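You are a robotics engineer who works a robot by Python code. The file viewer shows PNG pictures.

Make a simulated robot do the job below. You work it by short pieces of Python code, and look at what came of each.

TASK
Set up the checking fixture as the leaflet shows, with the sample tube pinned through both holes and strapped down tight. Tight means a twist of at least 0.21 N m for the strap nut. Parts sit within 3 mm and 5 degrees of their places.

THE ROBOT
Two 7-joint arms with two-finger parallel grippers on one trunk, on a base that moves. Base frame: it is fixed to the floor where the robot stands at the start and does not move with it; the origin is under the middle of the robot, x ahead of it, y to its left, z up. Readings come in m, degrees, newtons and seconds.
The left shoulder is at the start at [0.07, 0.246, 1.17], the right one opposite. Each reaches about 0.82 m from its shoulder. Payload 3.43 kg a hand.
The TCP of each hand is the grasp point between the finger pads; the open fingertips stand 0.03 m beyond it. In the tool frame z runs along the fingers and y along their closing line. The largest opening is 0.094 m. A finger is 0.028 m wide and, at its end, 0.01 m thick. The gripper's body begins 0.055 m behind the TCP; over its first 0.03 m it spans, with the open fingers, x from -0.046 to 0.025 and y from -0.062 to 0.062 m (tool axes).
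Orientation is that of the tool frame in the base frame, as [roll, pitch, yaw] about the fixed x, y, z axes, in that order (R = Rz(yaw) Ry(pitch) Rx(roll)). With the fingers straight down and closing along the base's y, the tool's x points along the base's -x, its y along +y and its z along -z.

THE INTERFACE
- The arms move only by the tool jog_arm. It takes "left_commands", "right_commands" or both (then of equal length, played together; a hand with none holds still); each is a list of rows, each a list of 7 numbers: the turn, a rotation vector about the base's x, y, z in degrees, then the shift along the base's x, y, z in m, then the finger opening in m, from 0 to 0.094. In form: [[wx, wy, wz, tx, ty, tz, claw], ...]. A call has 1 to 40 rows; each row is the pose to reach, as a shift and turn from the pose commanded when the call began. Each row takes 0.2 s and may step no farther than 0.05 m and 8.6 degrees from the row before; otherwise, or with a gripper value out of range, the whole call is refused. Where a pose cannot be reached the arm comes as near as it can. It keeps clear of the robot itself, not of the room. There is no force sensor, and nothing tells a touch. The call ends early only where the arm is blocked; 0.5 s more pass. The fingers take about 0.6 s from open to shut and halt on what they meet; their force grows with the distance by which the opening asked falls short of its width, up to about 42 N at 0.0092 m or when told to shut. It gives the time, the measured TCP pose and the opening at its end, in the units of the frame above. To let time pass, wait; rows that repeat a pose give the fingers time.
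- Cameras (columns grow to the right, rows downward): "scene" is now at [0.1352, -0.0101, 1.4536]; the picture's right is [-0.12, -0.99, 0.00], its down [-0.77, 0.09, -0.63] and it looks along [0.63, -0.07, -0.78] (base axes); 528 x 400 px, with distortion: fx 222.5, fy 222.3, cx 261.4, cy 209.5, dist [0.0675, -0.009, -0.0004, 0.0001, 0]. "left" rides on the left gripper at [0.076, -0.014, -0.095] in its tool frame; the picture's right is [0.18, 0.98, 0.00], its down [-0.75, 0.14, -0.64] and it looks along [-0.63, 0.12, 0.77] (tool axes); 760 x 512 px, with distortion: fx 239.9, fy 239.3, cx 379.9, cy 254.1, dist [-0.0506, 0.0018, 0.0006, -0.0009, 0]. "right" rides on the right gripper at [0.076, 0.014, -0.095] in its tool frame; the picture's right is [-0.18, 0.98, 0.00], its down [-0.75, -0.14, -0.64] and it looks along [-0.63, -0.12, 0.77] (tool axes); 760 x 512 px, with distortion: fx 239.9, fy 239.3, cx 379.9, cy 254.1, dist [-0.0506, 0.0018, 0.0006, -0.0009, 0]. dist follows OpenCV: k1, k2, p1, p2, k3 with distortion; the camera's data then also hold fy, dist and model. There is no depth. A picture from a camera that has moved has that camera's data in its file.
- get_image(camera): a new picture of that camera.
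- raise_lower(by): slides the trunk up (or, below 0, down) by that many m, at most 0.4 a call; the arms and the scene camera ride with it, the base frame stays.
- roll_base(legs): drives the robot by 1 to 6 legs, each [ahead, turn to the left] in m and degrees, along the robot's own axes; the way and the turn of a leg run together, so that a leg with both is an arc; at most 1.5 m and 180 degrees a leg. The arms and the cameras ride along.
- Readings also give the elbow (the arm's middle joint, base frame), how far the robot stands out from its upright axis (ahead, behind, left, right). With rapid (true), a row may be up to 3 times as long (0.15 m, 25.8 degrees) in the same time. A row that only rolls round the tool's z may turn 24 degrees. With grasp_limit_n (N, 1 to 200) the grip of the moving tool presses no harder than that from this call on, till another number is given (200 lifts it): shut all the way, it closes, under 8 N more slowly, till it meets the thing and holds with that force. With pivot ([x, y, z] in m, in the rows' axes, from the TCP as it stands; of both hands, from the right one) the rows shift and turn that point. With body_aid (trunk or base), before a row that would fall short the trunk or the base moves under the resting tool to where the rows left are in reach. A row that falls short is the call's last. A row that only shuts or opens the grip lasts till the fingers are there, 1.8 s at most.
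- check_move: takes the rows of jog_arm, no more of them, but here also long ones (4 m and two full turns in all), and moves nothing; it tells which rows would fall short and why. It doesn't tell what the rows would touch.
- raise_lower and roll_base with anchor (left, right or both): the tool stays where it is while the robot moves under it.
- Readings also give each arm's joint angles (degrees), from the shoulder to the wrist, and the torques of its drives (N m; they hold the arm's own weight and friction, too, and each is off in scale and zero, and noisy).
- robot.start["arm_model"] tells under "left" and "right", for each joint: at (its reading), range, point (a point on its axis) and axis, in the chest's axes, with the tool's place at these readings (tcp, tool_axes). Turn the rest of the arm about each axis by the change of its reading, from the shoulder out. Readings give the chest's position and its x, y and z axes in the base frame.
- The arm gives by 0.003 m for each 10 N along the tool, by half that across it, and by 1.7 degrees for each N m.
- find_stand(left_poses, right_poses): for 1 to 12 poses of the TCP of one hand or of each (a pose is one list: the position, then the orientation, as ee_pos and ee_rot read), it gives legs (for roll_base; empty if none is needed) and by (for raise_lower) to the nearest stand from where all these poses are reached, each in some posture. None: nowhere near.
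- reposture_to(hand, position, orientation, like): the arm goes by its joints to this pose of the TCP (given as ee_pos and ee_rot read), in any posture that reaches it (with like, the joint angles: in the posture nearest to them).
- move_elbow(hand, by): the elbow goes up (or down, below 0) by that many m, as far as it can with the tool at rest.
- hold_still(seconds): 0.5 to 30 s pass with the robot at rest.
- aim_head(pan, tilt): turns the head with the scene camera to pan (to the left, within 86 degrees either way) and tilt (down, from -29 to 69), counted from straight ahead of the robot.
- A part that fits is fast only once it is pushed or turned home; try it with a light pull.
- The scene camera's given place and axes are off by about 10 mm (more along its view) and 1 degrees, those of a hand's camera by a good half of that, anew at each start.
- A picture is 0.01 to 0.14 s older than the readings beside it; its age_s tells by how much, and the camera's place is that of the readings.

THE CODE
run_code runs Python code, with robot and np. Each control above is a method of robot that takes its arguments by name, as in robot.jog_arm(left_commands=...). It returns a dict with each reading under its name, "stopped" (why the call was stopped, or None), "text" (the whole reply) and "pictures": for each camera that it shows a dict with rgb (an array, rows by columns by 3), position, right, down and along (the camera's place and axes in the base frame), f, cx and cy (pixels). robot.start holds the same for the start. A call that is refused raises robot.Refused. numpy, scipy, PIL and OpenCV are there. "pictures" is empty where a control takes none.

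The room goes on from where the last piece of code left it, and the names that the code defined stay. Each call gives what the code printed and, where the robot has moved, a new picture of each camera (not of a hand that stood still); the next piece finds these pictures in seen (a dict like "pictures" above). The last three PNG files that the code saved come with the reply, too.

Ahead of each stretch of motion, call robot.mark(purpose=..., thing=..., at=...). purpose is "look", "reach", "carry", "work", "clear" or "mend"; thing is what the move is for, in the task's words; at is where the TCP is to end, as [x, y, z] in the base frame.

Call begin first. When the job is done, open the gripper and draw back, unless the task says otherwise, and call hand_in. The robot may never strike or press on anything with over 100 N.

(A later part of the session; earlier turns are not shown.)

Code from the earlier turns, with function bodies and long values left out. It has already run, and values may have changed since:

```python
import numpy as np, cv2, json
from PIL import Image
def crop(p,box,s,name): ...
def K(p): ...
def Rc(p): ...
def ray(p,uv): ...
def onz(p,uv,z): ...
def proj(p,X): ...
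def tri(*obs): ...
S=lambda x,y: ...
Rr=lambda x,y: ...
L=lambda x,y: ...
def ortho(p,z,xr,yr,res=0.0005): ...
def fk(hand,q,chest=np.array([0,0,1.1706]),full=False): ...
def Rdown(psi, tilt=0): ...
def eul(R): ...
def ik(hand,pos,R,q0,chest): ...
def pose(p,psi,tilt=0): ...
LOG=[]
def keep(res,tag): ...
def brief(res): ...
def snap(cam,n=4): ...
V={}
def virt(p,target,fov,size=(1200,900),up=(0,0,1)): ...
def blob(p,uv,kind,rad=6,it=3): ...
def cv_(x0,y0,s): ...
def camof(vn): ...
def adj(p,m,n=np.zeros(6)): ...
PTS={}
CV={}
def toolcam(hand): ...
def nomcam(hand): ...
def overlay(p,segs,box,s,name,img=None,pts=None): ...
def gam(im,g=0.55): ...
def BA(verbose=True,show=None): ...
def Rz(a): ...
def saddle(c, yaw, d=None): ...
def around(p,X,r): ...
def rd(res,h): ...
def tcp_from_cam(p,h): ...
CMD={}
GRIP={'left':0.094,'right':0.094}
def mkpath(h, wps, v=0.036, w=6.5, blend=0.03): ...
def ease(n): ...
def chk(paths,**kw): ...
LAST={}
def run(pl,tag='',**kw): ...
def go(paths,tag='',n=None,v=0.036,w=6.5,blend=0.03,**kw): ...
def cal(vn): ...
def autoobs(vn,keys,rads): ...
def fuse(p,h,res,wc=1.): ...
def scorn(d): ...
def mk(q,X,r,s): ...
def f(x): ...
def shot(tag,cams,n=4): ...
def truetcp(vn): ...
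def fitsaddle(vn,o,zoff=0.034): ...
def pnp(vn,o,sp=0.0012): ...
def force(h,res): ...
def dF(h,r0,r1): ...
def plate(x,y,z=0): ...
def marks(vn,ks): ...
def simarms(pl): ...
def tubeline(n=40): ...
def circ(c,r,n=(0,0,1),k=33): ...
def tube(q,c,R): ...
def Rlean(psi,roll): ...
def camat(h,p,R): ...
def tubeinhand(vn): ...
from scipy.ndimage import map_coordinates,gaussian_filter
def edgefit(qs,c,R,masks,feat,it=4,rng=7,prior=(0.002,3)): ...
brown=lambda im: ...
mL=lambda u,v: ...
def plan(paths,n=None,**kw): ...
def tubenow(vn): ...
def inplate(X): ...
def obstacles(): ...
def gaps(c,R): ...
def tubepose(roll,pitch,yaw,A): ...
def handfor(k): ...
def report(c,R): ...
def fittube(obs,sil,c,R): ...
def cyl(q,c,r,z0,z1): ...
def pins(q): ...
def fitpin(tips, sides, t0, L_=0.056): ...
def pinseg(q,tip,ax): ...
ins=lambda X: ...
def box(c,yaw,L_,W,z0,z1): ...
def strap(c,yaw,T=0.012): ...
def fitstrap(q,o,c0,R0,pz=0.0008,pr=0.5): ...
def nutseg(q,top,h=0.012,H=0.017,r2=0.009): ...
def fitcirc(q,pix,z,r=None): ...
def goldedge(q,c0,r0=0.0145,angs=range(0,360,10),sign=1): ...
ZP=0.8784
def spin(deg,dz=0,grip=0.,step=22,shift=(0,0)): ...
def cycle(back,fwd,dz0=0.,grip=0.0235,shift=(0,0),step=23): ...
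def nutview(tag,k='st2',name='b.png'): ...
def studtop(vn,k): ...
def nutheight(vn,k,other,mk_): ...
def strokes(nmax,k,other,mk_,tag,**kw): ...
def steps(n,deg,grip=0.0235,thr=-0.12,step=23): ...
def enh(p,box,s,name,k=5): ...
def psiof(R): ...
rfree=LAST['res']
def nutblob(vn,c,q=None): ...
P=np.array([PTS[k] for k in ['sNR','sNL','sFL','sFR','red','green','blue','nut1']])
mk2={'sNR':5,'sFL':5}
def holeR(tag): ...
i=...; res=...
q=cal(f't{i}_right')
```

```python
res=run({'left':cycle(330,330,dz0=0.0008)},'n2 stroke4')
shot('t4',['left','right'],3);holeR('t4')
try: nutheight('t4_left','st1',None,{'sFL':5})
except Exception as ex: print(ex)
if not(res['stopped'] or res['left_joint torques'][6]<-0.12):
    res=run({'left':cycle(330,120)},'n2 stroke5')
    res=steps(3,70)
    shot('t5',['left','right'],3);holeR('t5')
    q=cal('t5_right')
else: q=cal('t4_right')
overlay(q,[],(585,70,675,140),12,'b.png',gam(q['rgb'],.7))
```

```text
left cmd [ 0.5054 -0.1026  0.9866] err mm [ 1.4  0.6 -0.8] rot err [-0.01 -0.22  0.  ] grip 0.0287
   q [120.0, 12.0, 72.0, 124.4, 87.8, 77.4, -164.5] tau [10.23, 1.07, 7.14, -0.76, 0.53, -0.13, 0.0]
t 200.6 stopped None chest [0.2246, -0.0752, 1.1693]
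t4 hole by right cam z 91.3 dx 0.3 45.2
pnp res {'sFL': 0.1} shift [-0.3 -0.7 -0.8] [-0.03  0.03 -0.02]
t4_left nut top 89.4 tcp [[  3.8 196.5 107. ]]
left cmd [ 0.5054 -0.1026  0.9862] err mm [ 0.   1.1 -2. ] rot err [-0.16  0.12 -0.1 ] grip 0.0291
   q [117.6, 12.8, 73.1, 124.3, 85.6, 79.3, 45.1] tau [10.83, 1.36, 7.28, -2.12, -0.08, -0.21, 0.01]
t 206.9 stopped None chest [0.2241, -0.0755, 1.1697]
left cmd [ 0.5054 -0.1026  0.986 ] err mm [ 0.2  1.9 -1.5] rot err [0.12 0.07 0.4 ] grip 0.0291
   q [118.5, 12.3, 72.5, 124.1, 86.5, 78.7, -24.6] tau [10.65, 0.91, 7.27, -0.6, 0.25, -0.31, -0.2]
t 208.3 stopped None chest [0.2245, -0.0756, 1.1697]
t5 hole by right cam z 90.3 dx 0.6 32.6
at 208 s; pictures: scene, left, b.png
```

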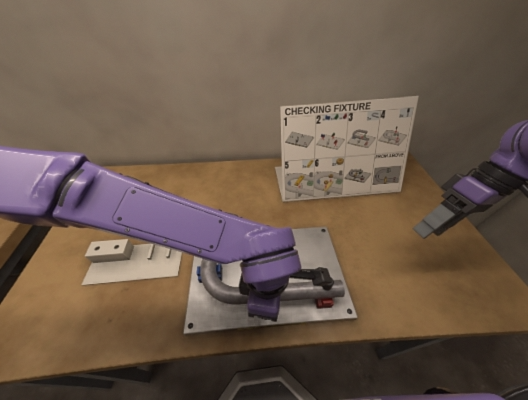

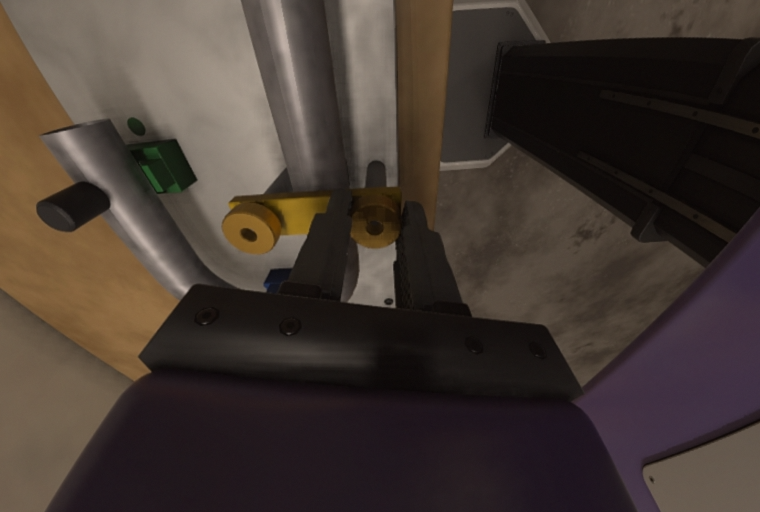

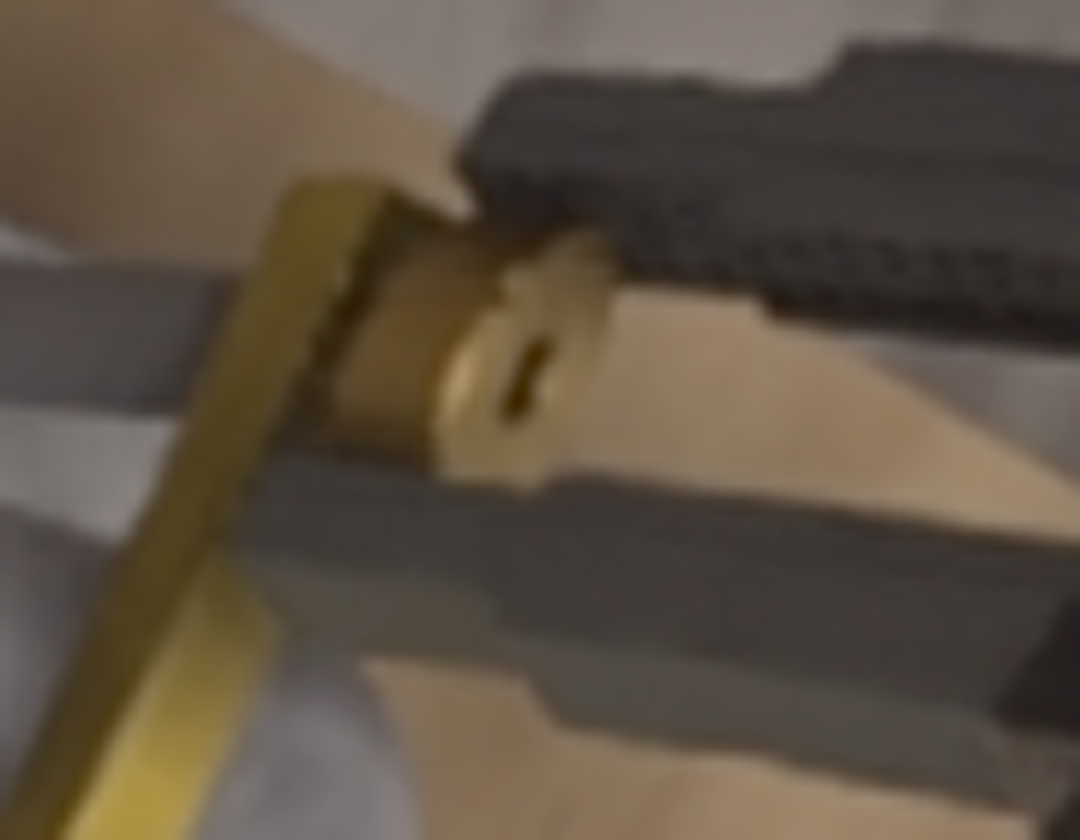

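```python
shot('u0',['left'],8)
res=run({'left':[[0,0,0,0,0,0,0.]]+spin(-30,0,0.,8)},'n2 tighten')
shot('u1',['left'],8)
for t,n in (('u0','a.png'),('u1','b.png')):
    im=V[t+'_left']['rgb'][190:255,340:410].astype(float)
    g=im.mean(2);g=g-gaussian_filter(g,2.5);g=np.clip(128+g*18,0,255).astype(np.uint8)
    Image.fromarray(np.hstack([cv2.resize(np.dstack([g]*3),None,fx=9,fy=9,interpolation=cv2.INTER_CUBIC),cv2.resize(gam(V[t+'_left']['rgb'],.6)[190:255,340:410],None,fx=9,fy=9,interpolation=cv2.INTER_CUBIC)])).save(n)
```

```text
left cmd [ 0.5054 -0.1026  0.986 ] err mm [ 0.5  0.7 -0.1] rot err [ 0.35 -0.08  0.6 ] grip 0.0292
   q [118.9, 12.0, 72.4, 124.2, 86.6, 78.4, -54.0] tau [10.13, 1.18, 6.95, -1.3, 0.19, -0.03, -0.24]
t 210.2 stopped None chest [0.2242, -0.076, 1.1697]
at 210 s; pictures: scene, left, a.png, b.png
```

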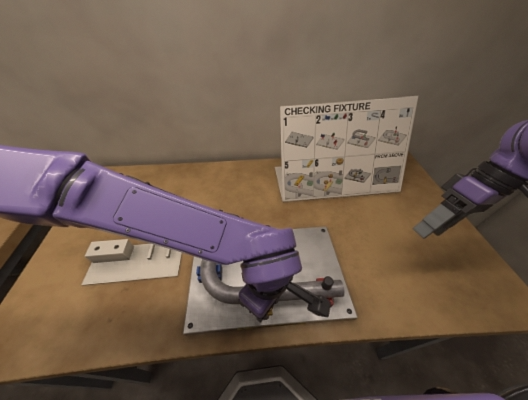

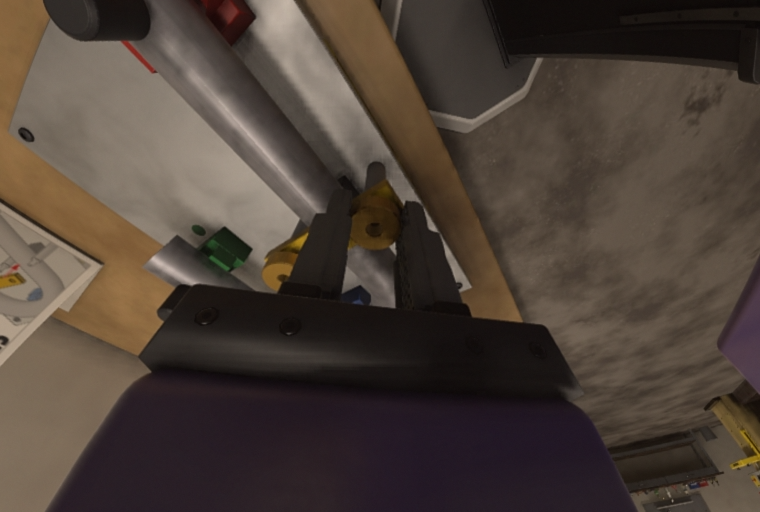

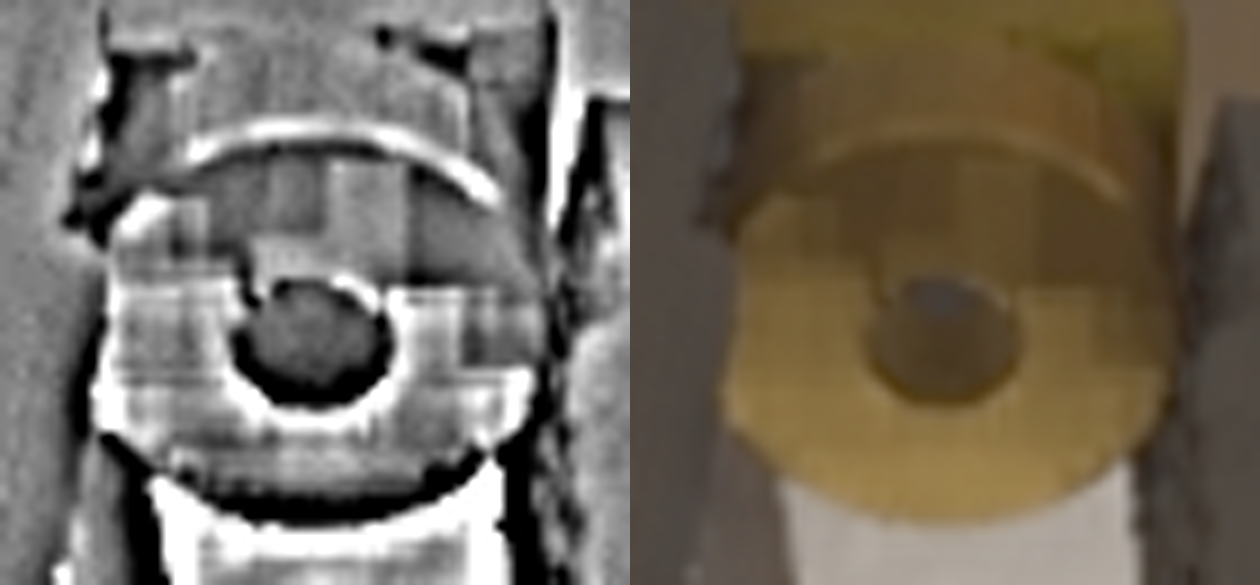

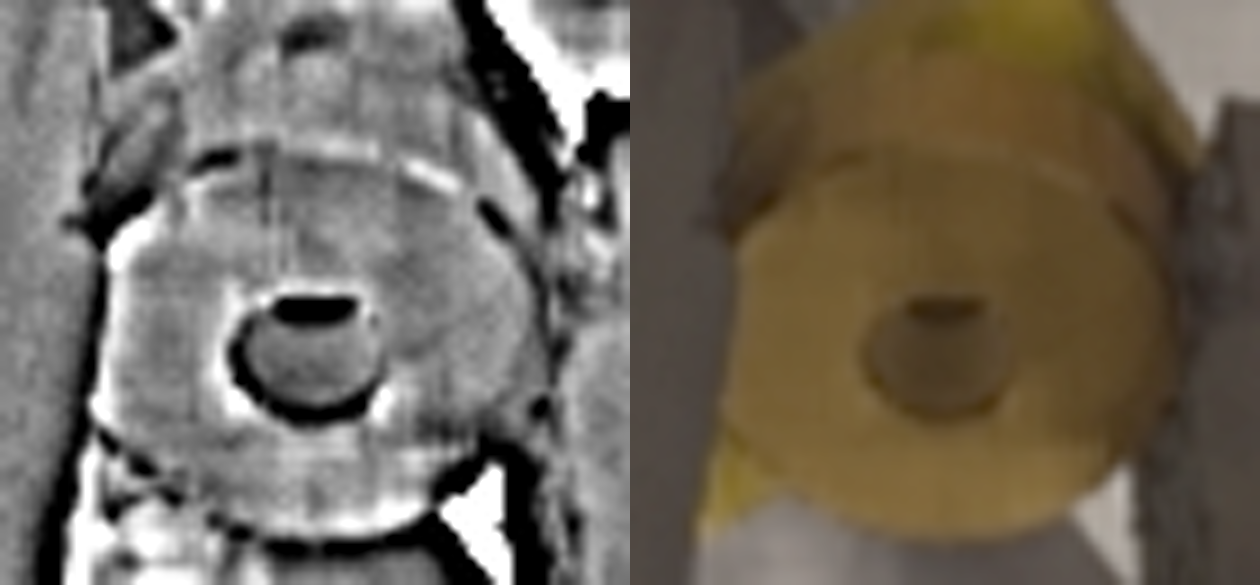

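```python
res=run({'left':[[0,0,-6,0,0,0,0.]]},'n2 check')
shot('u2',['left','right'],8)
t='u2'
im=V[t+'_left']['rgb'][190:255,340:410].astype(float)
g=im.mean(2);g=g-gaussian_filter(g,2.5);g=np.clip(128+g*18,0,255).astype(np.uint8)
Image.fromarray(np.hstack([cv2.resize(np.dstack([g]*3),None,fx=9,fy=9,interpolation=cv2.INTER_CUBIC),cv2.resize(gam(V[t+'_left']['rgb'],.6)[190:255,340:410],None,fx=9,fy=9,interpolation=cv2.INTER_CUBIC)])).save('a.png')
holeR('u2')
q=cal('u2_right');overlay(q,[],(520,60,680,200),7,'b.png',gam(q['rgb'],.7))
```

```text
left cmd [ 0.5054 -0.1026  0.986 ] err mm [-0.4 -0.5 -0.4] rot err [ 0.11 -0.3   0.3 ] grip 0.0288
   q [119.0, 11.9, 72.4, 124.2, 86.6, 78.3, -60.1] tau [11.39, 3.31, 7.09, -1.73, 0.0, 0.15, -0.05]
t 210.9 stopped None chest [0.2242, -0.076, 1.1696]
u2 hole by right cam z 85.6 dx -3.0 4.1
at 211 s; pictures: scene, left, a.png, b.png
```

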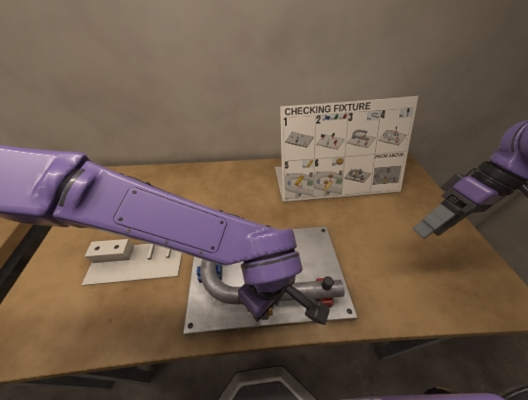

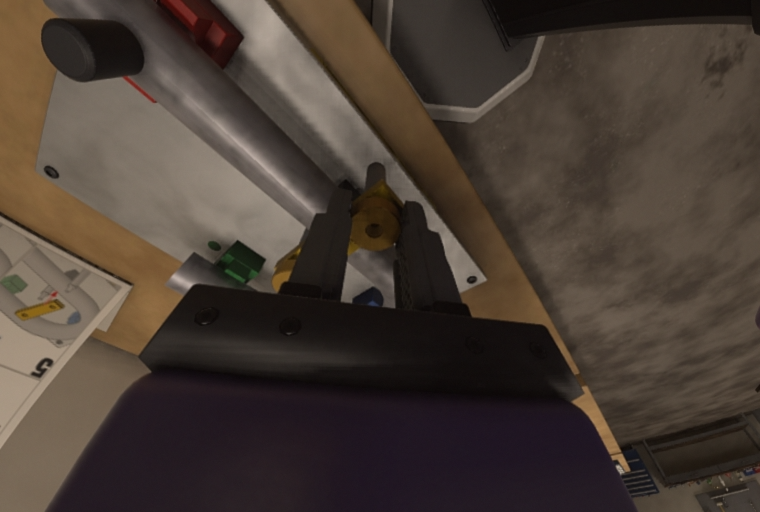

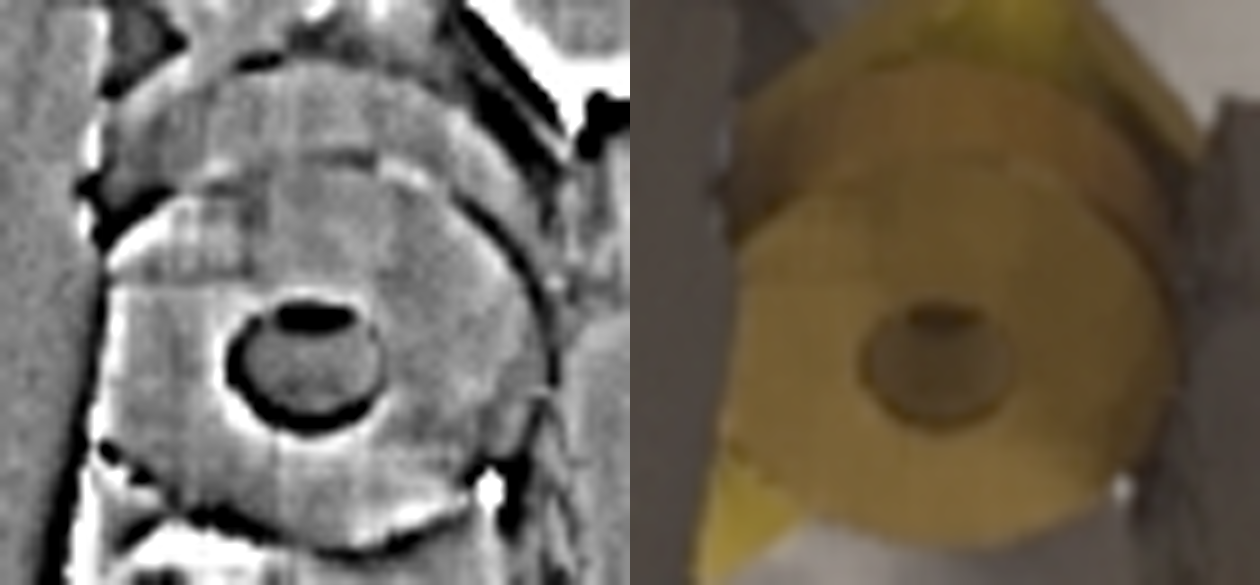

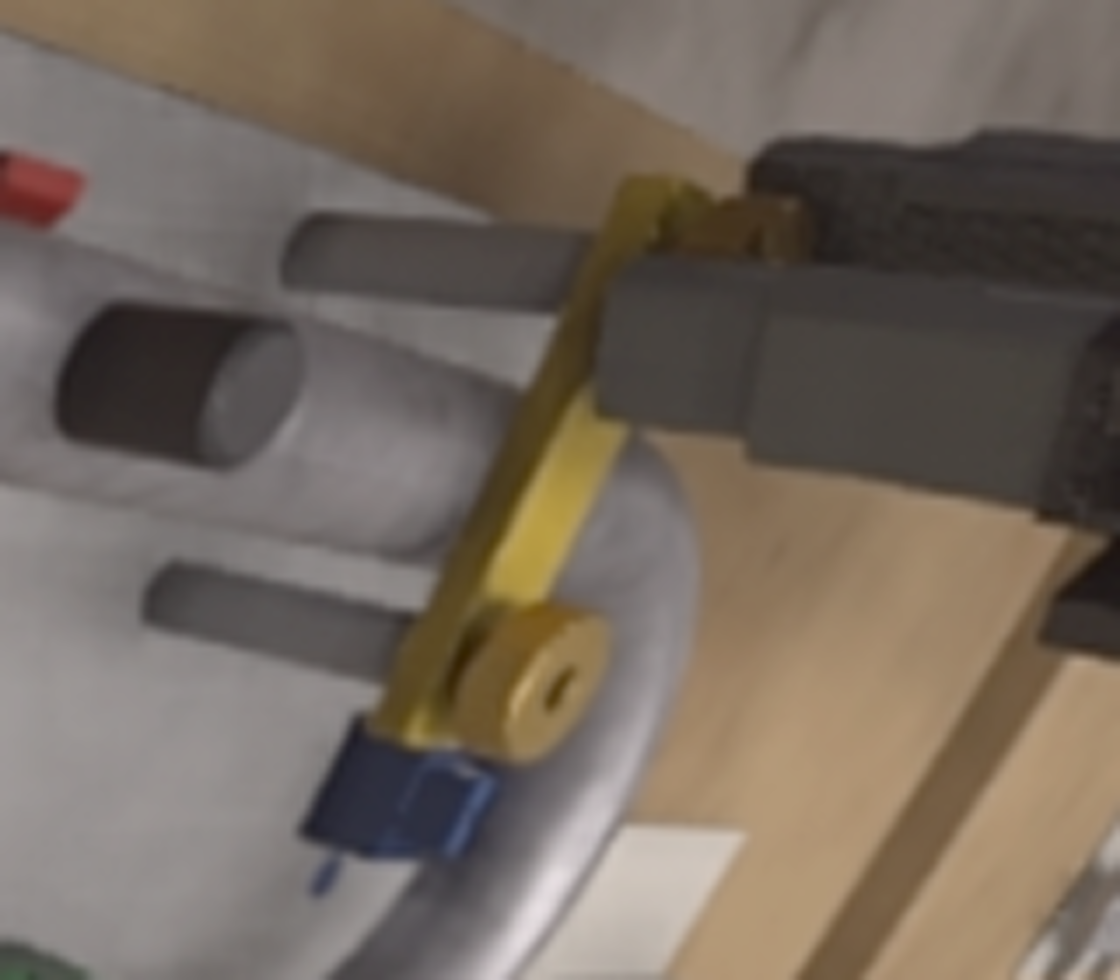

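```python
for tag,r in LOG[-32:]:
    if 'left_joint torques' in r: print(f"{tag:14s} t={r['clock']:6.1f} q7={r['left_joint angles'][6]:7.1f} tau7={r['left_joint torques'][6]:5.2f} grip={r['left_grip_width']}")
print([robot.get_image(camera='scene').get('left_joint torques') for _ in range(3)])
```

```text
strap_a        t=  88.1 q7=   72.7 tau7= 0.06 grip=0.0255
strap_b        t=  89.1 q7=   73.6 tau7= 0.11 grip=0.0256
open_s         t=  89.8 q7=   73.7 tau7= 0.10 grip=0.0444
at_nut1        t=  93.4 q7=   16.0 tau7= 0.10 grip=0.0465
grip_nut1      t=  94.4 q7=   16.1 tau7= 0.02 grip=0.0285
pre_nut1       t=  98.2 q7=  149.7 tau7= 0.01 grip=0.0285
nut1_touch     t=  99.8 q7=  152.7 tau7=-0.01 grip=0.0285
turn1          t= 104.0 q7= -161.3 tau7=-0.01 grip=0.0285
turn2          t= 112.1 q7= -165.3 tau7= 0.00 grip=0.0291
ta0            t= 120.3 q7= -165.0 tau7= 0.00 grip=0.0291
ta1            t= 128.5 q7= -165.1 tau7= 0.02 grip=0.0291
ta2            t= 136.7 q7= -164.7 tau7=-0.03 grip=0.0291
tb0            t= 143.7 q7=   74.8 tau7= 0.12 grip=0.0289
step           t= 145.2 q7=   -5.1 tau7=-0.05 grip=0.0291
step           t= 146.6 q7=  -84.9 tau7=-0.26 grip=0.0293
tight1         t= 148.2 q7= -104.5 tau7=-0.14 grip=0.0287
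tight2         t= 149.5 q7= -134.2 tau7=-0.20 grip=0.0287
tight3         t= 150.0 q7= -138.1 tau7=-0.35 grip=0.0288
open_n1        t= 151.8 q7= -138.5 tau7= 0.06 grip=0.0436
reach n2       t= 158.3 q7=    2.7 tau7= 0.09 grip=0.0454
grip n2        t= 158.9 q7=    2.7 tau7= 0.05 grip=0.0285
carry n2       t= 162.6 q7=  153.5 tau7= 0.09 grip=0.0285
set n2         t= 163.7 q7=  157.0 tau7= 0.03 grip=0.0285
n2 stroke0     t= 167.9 q7= -156.8 tau7=-0.02 grip=0.0285
n2 stroke1     t= 175.9 q7= -165.1 tau7= 0.01 grip=0.0291
n2 stroke2     t= 184.0 q7= -165.0 tau7= 0.01 grip=0.0296
n2 stroke3     t= 192.4 q7= -164.6 tau7=-0.02 grip=0.0287
n2 stroke4     t= 200.6 q7= -164.5 tau7= 0.00 grip=0.0287
n2 stroke5     t= 206.9 q7=   45.1 tau7= 0.01 grip=0.0291
step           t= 208.3 q7=  -24.6 tau7=-0.20 grip=0.0291
n2 tighten     t= 210.2 q7=  -54.0 tau7=-0.24 grip=0.0292
n2 check       t= 210.9 q7=  -60.1 tau7=-0.05 grip=0.0288
[None, None, None]
at 211 s; pictures: none, as the robot has not moved
```

```python
for i in range(6):
    res=run({'left':[[0,0,-5,0,0,0,0.]]},'n2 check')
    if res['left_joint torques'][6]<=-0.31 or res['stopped']: break
shot('u3',['left'],8)
t='u3'
im=V[t+'_left']['rgb'][190:255,340:410].astype(float)
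g=im.mean(2);g=g-gaussian_filter(g,2.5);g=np.clip(128+g*18,0,255).astype(np.uint8)
Image.fromarray(np.hstack([cv2.resize(np.dstack([g]*3),None,fx=9,fy=9,interpolation=cv2.INTER_CUBIC),cv2.resize(gam(V[t+'_left']['rgb'],.6)[190:255,340:410],None,fx=9,fy=9,interpolation=cv2.INTER_CUBIC)])).save('a.png')
```

```text
left cmd [ 0.5054 -0.1026  0.986 ] err mm [ 1.7  0.7 -0.4] rot err [ 0.16 -0.25  0.6 ] grip 0.0286
   q [119.0, 12.1, 72.3, 124.3, 86.6, 78.2, -65.0] tau [10.56, 1.19, 6.85, -1.07, 0.2, 0.04, -0.14]
t 211.9 stopped None chest [0.2243, -0.0758, 1.1697]
left cmd [ 0.5054 -0.1026  0.986 ] err mm [ 2.   0.9 -0.4] rot err [-0.08 -0.27  0.6 ] grip 0.0284
   q [119.1, 12.2, 72.3, 124.4, 86.6, 78.1, -69.8] tau [11.43, 2.25, 7.45, -0.57, 0.23, 0.07, -0.33]
t 212.6 stopped None chest [0.2236, -0.0756, 1.1707]
at 213 s; pictures: scene, left, a.png
```

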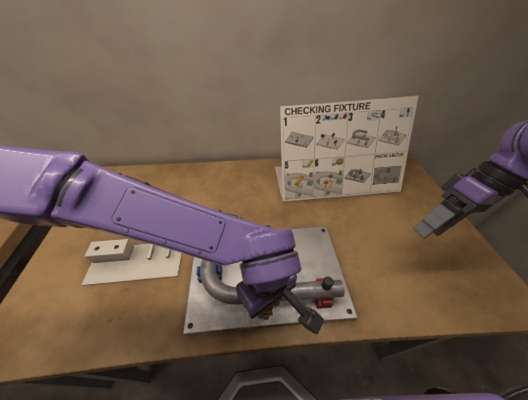

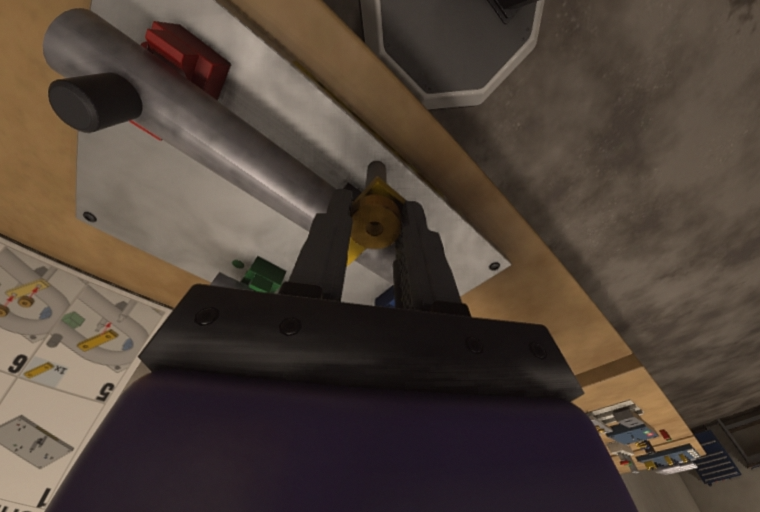

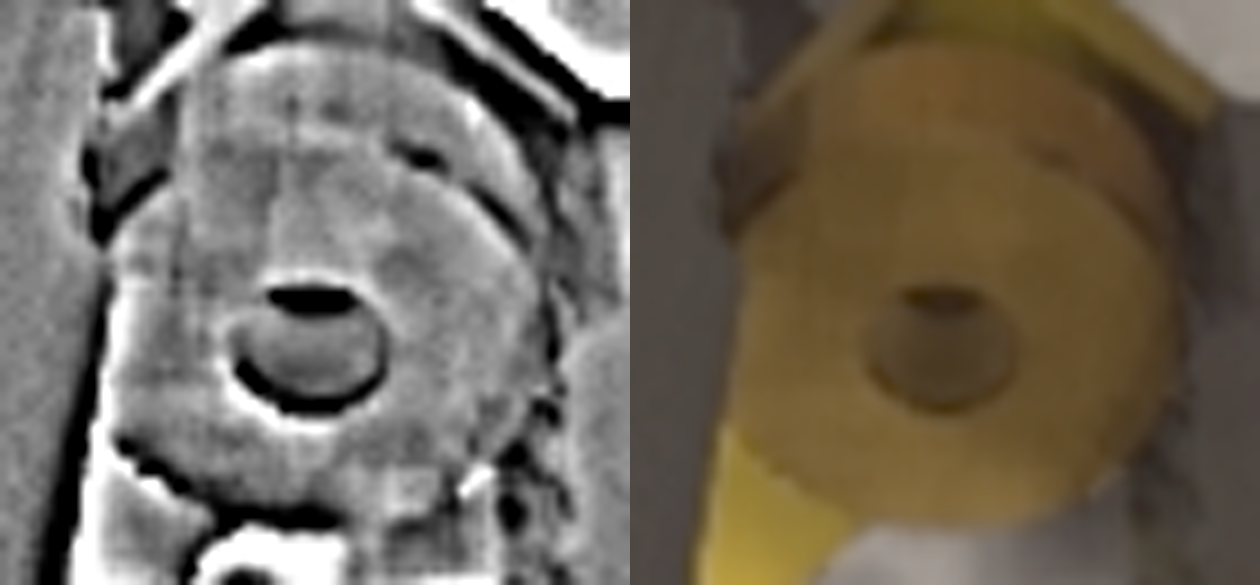

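```python
l0,R0=CMD['left'];print(psiof(R0))
end=np.array([0.57,0.20,1.08])
robot.mark(purpose='clear',thing='second strap nut',at=[float(x) for x in end])
GRIP['left']=0.046
pl=plan({'left':[(l0+[0,0,0.06],R0,0.046),(l0+[0.01,0.05,0.09],R0,0.046),(end,R0,0.046)]},v=0.04,w=7.5,blend=0.025)
pl['left']=[[0,0,0,0,0,0,0.046]]+pl['left']
print(np.round(pl['left'],3))
ck=robot.check_move(left_commands=pl['left'])['text'];print(ck)
if 'every row is in reach' in ck:
    res=run(pl,'clear')
    shot('fin',['left','right','scene'],6)
    q=cal('fin_right');Image.fromarray(cv2.resize(gam(q['rgb'],.75)[40:340,380:740],None,fx=4,fy=4,interpolation=cv2.INTER_CUBIC)).save('a.png')
    Image.fromarray(cv2.resize(gam(V['fin_scene']['rgb'],.8)[200:350,160:380],None,fx=6,fy=6,interpolation=cv2.INTER_CUBIC)).save('b.png')
```

```text
28.000000000000053
[[ 0.     0.     0.     0.     0.     0.     0.046]
 [-0.    -0.     0.     0.     0.     0.015  0.046]
 [-0.    -0.     0.     0.     0.001  0.043  0.046]
 [-0.    -0.     0.     0.003  0.017  0.07   0.046]
 [-0.    -0.     0.     0.01   0.048  0.086  0.046]
 [-0.    -0.     0.     0.017  0.083  0.091  0.046]
 [-0.    -0.     0.     0.025  0.118  0.091  0.046]
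 [-0.    -0.     0.     0.032  0.154  0.092  0.046]
 [-0.    -0.     0.     0.04   0.189  0.092  0.046]
 [-0.    -0.     0.     0.048  0.225  0.093  0.046]
 [-0.    -0.     0.     0.055  0.26   0.093  0.046]
 [-0.    -0.     0.     0.062  0.288  0.094  0.046]
 [-0.    -0.     0.     0.065  0.303  0.094  0.046]]
every row is in reach
left cmd [0.57 0.2  1.08] err mm [0.2 1.6 0.7] rot err [-0.01  0.22 -0.  ] grip 0.0452
   q [147.2, 78.9, 51.4, 135.1, 69.9, 117.9, -138.2] tau [6.85, -7.1, 6.66, -2.14, -0.08, -0.1, 0.09]
t 216.0 stopped None chest [0.2241, -0.0754, 1.1709]
at 216 s; pictures: scene, left, a.png, b.png
```

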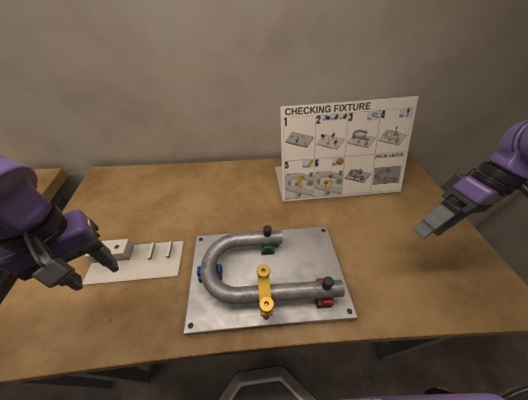

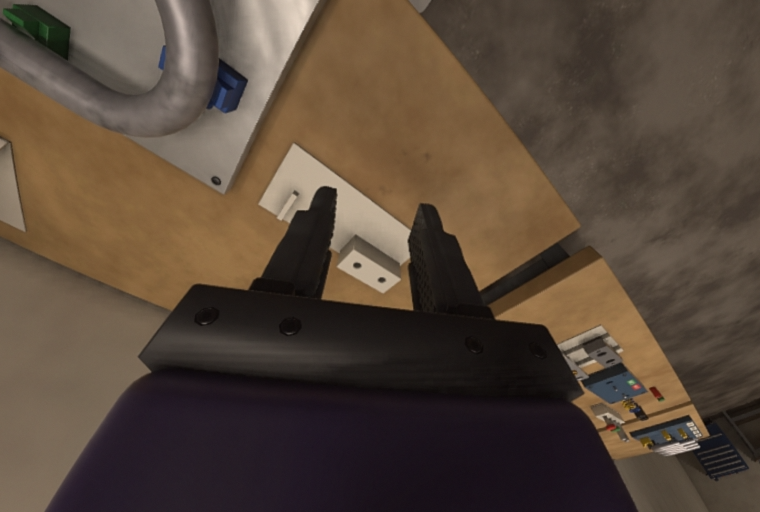

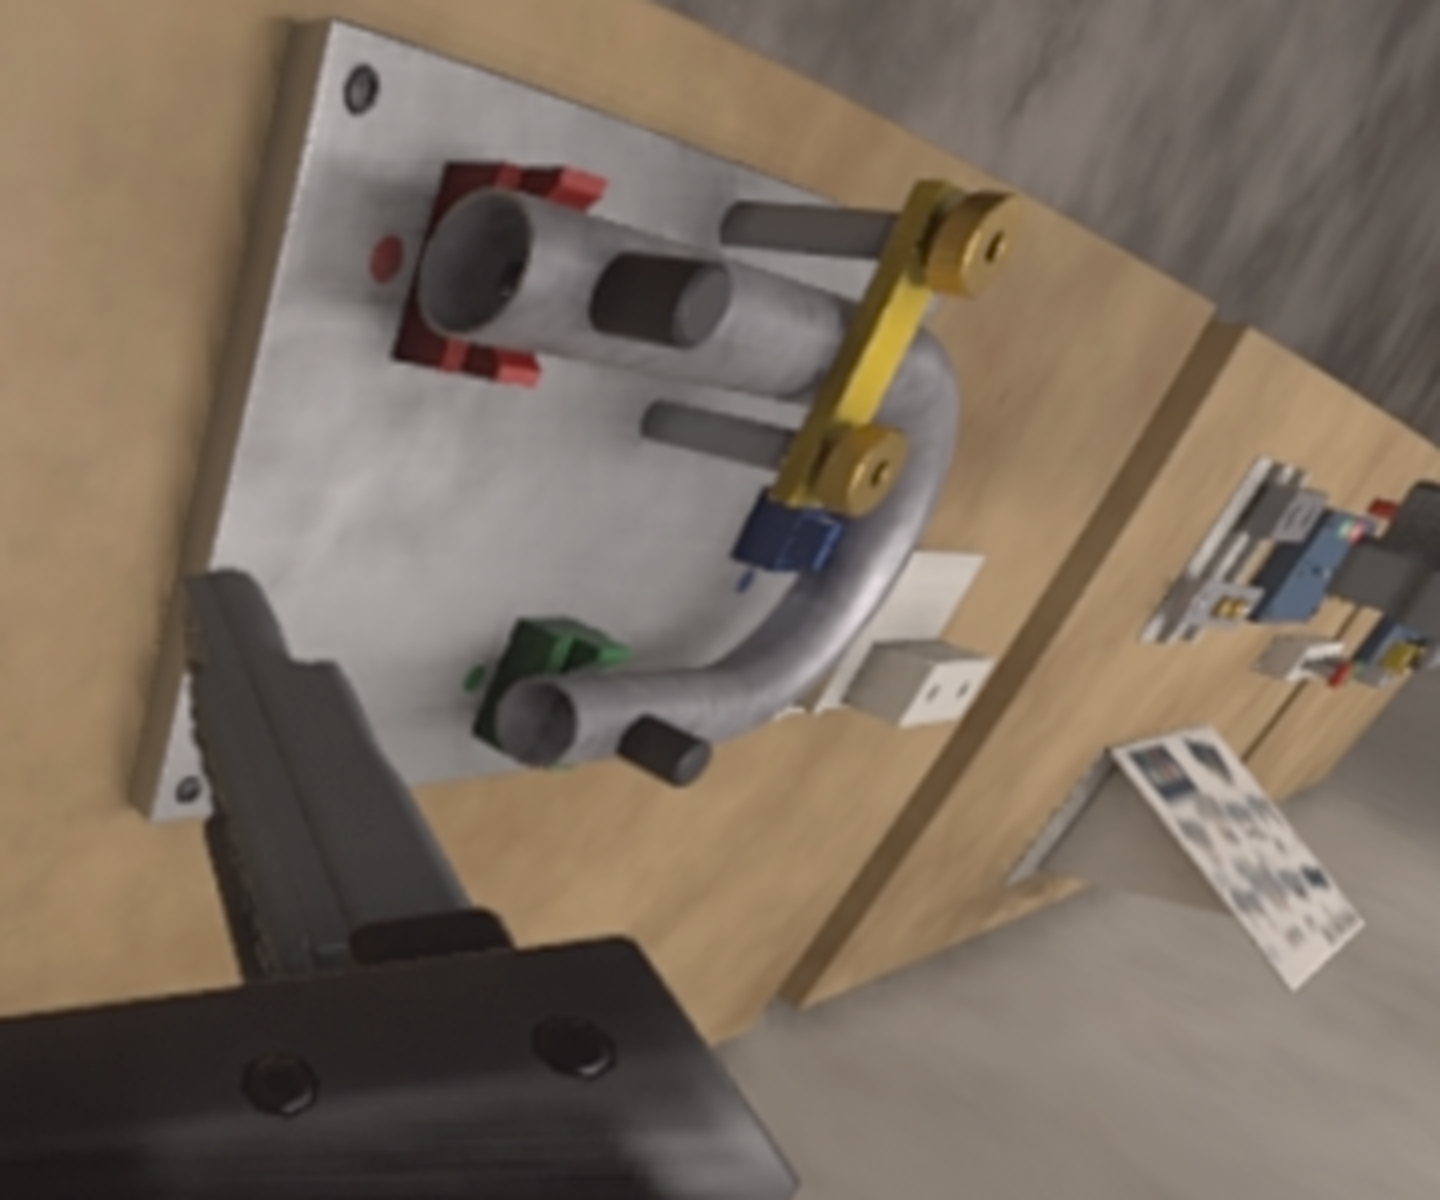

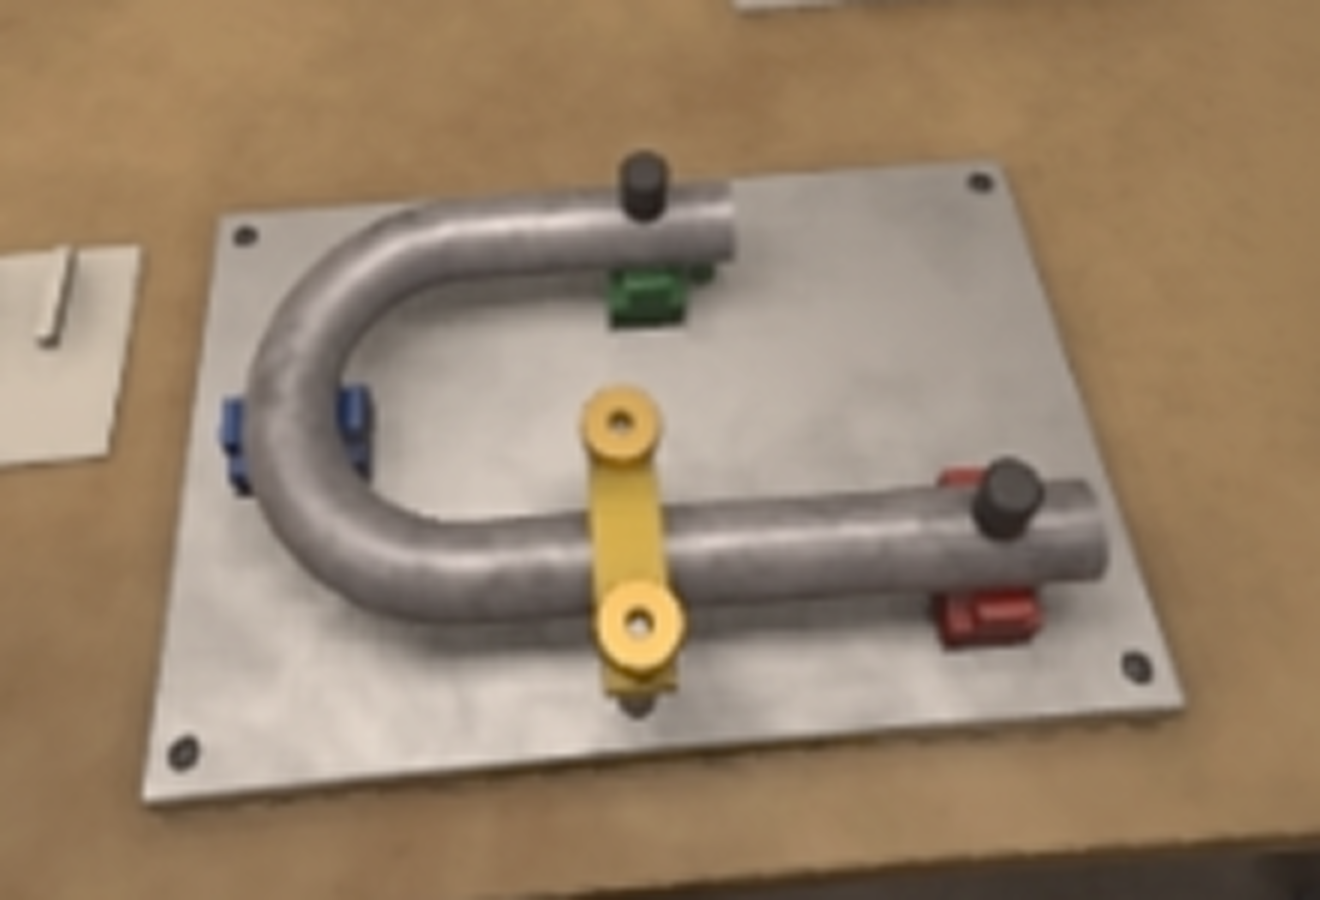

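```python
print('grips',LAST['res']['left_grip_width'],LAST['res']['right_grip_width'])
vn='fin_right';o=marks(vn,{'sNR':7,'red':7,'green':5,'sFR':6,'blue':3});print(list(o));pnp(vn,o);q=CV[vn]
segs=nutseg(q,np.r_[PTS['st1'][:2],ZP+0.0886])+nutseg(q,np.r_[PTS['st2'][:2],ZP+0.0886])
overlay(q,segs,(555,70,665,185),9,'a.png',gam(q['rgb'],.7))
a=V['m2_right']['rgb'].astype(float);b=V['fin_right']['rgb'].astype(float)
Image.fromarray(cv2.resize(np.clip(128+2*(b*a.mean()/b.mean()-a),0,255).astype(np.uint8)[40:260,400:680],None,fx=4,fy=4,interpolation=cv2.INTER_CUBIC)).save('b.png')
```

```text
grips 0.0452 0.0564
['sNR', 'red', 'sFR', 'blue']
pnp res {'sNR': 0.2, 'red': 0.9, 'sFR': 1.4, 'blue': 0.5} shift [ 0.3 -0.9  0.7] [0.   0.04 0.01]
at 216 s; pictures: a.png, b.png
```

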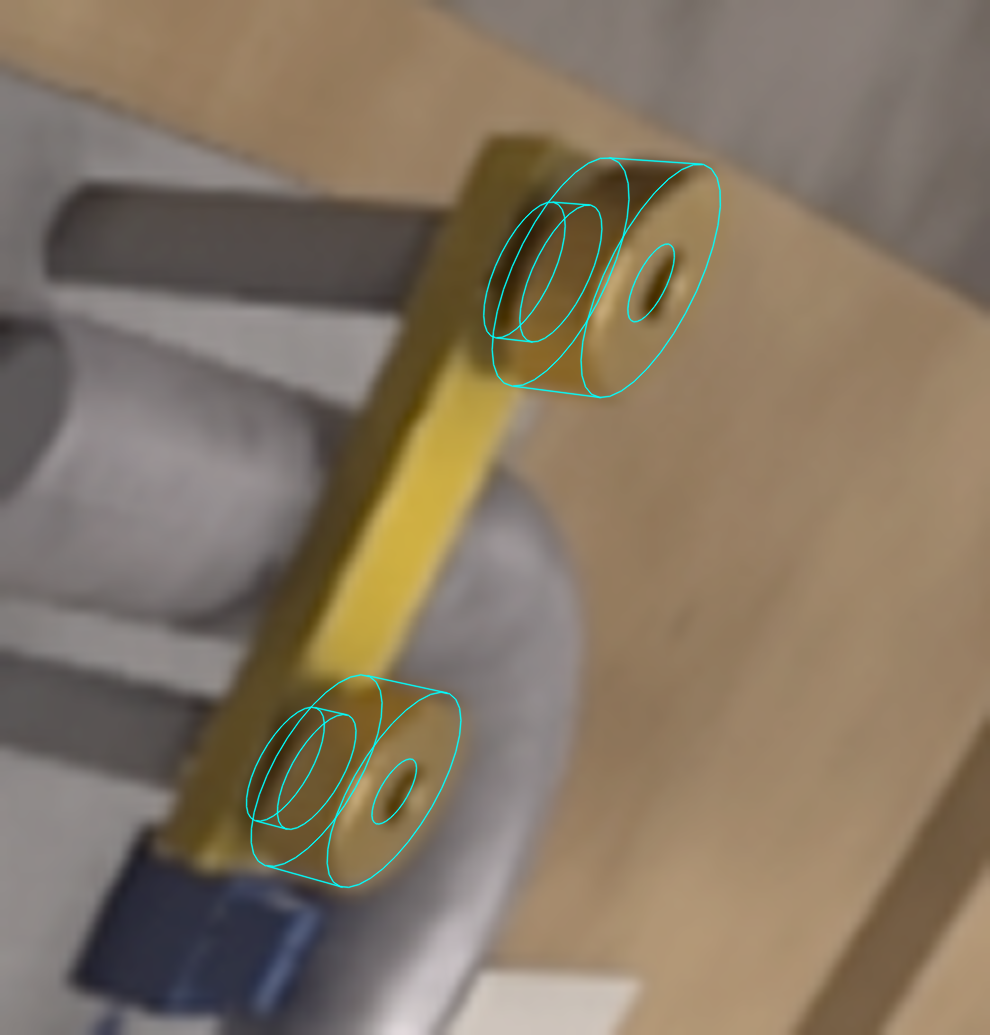

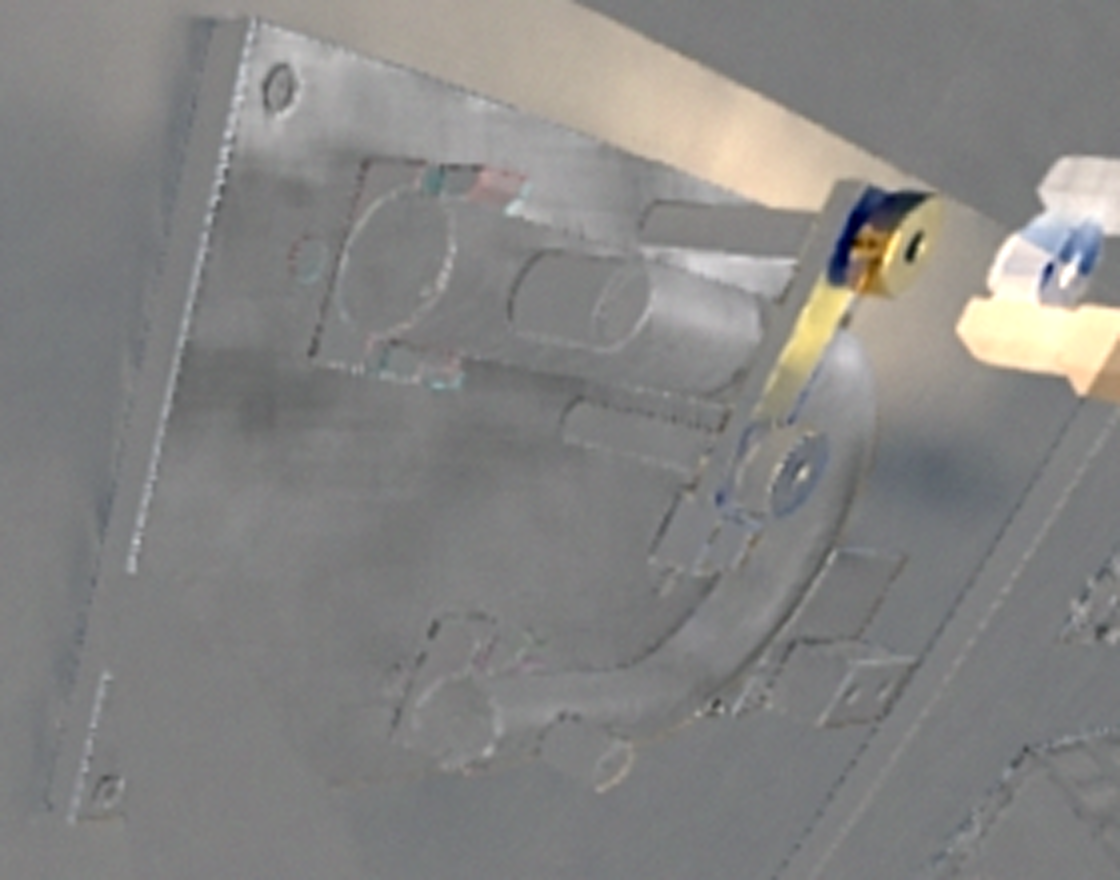

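Request:
hand_in()

```text
Handed in.
```

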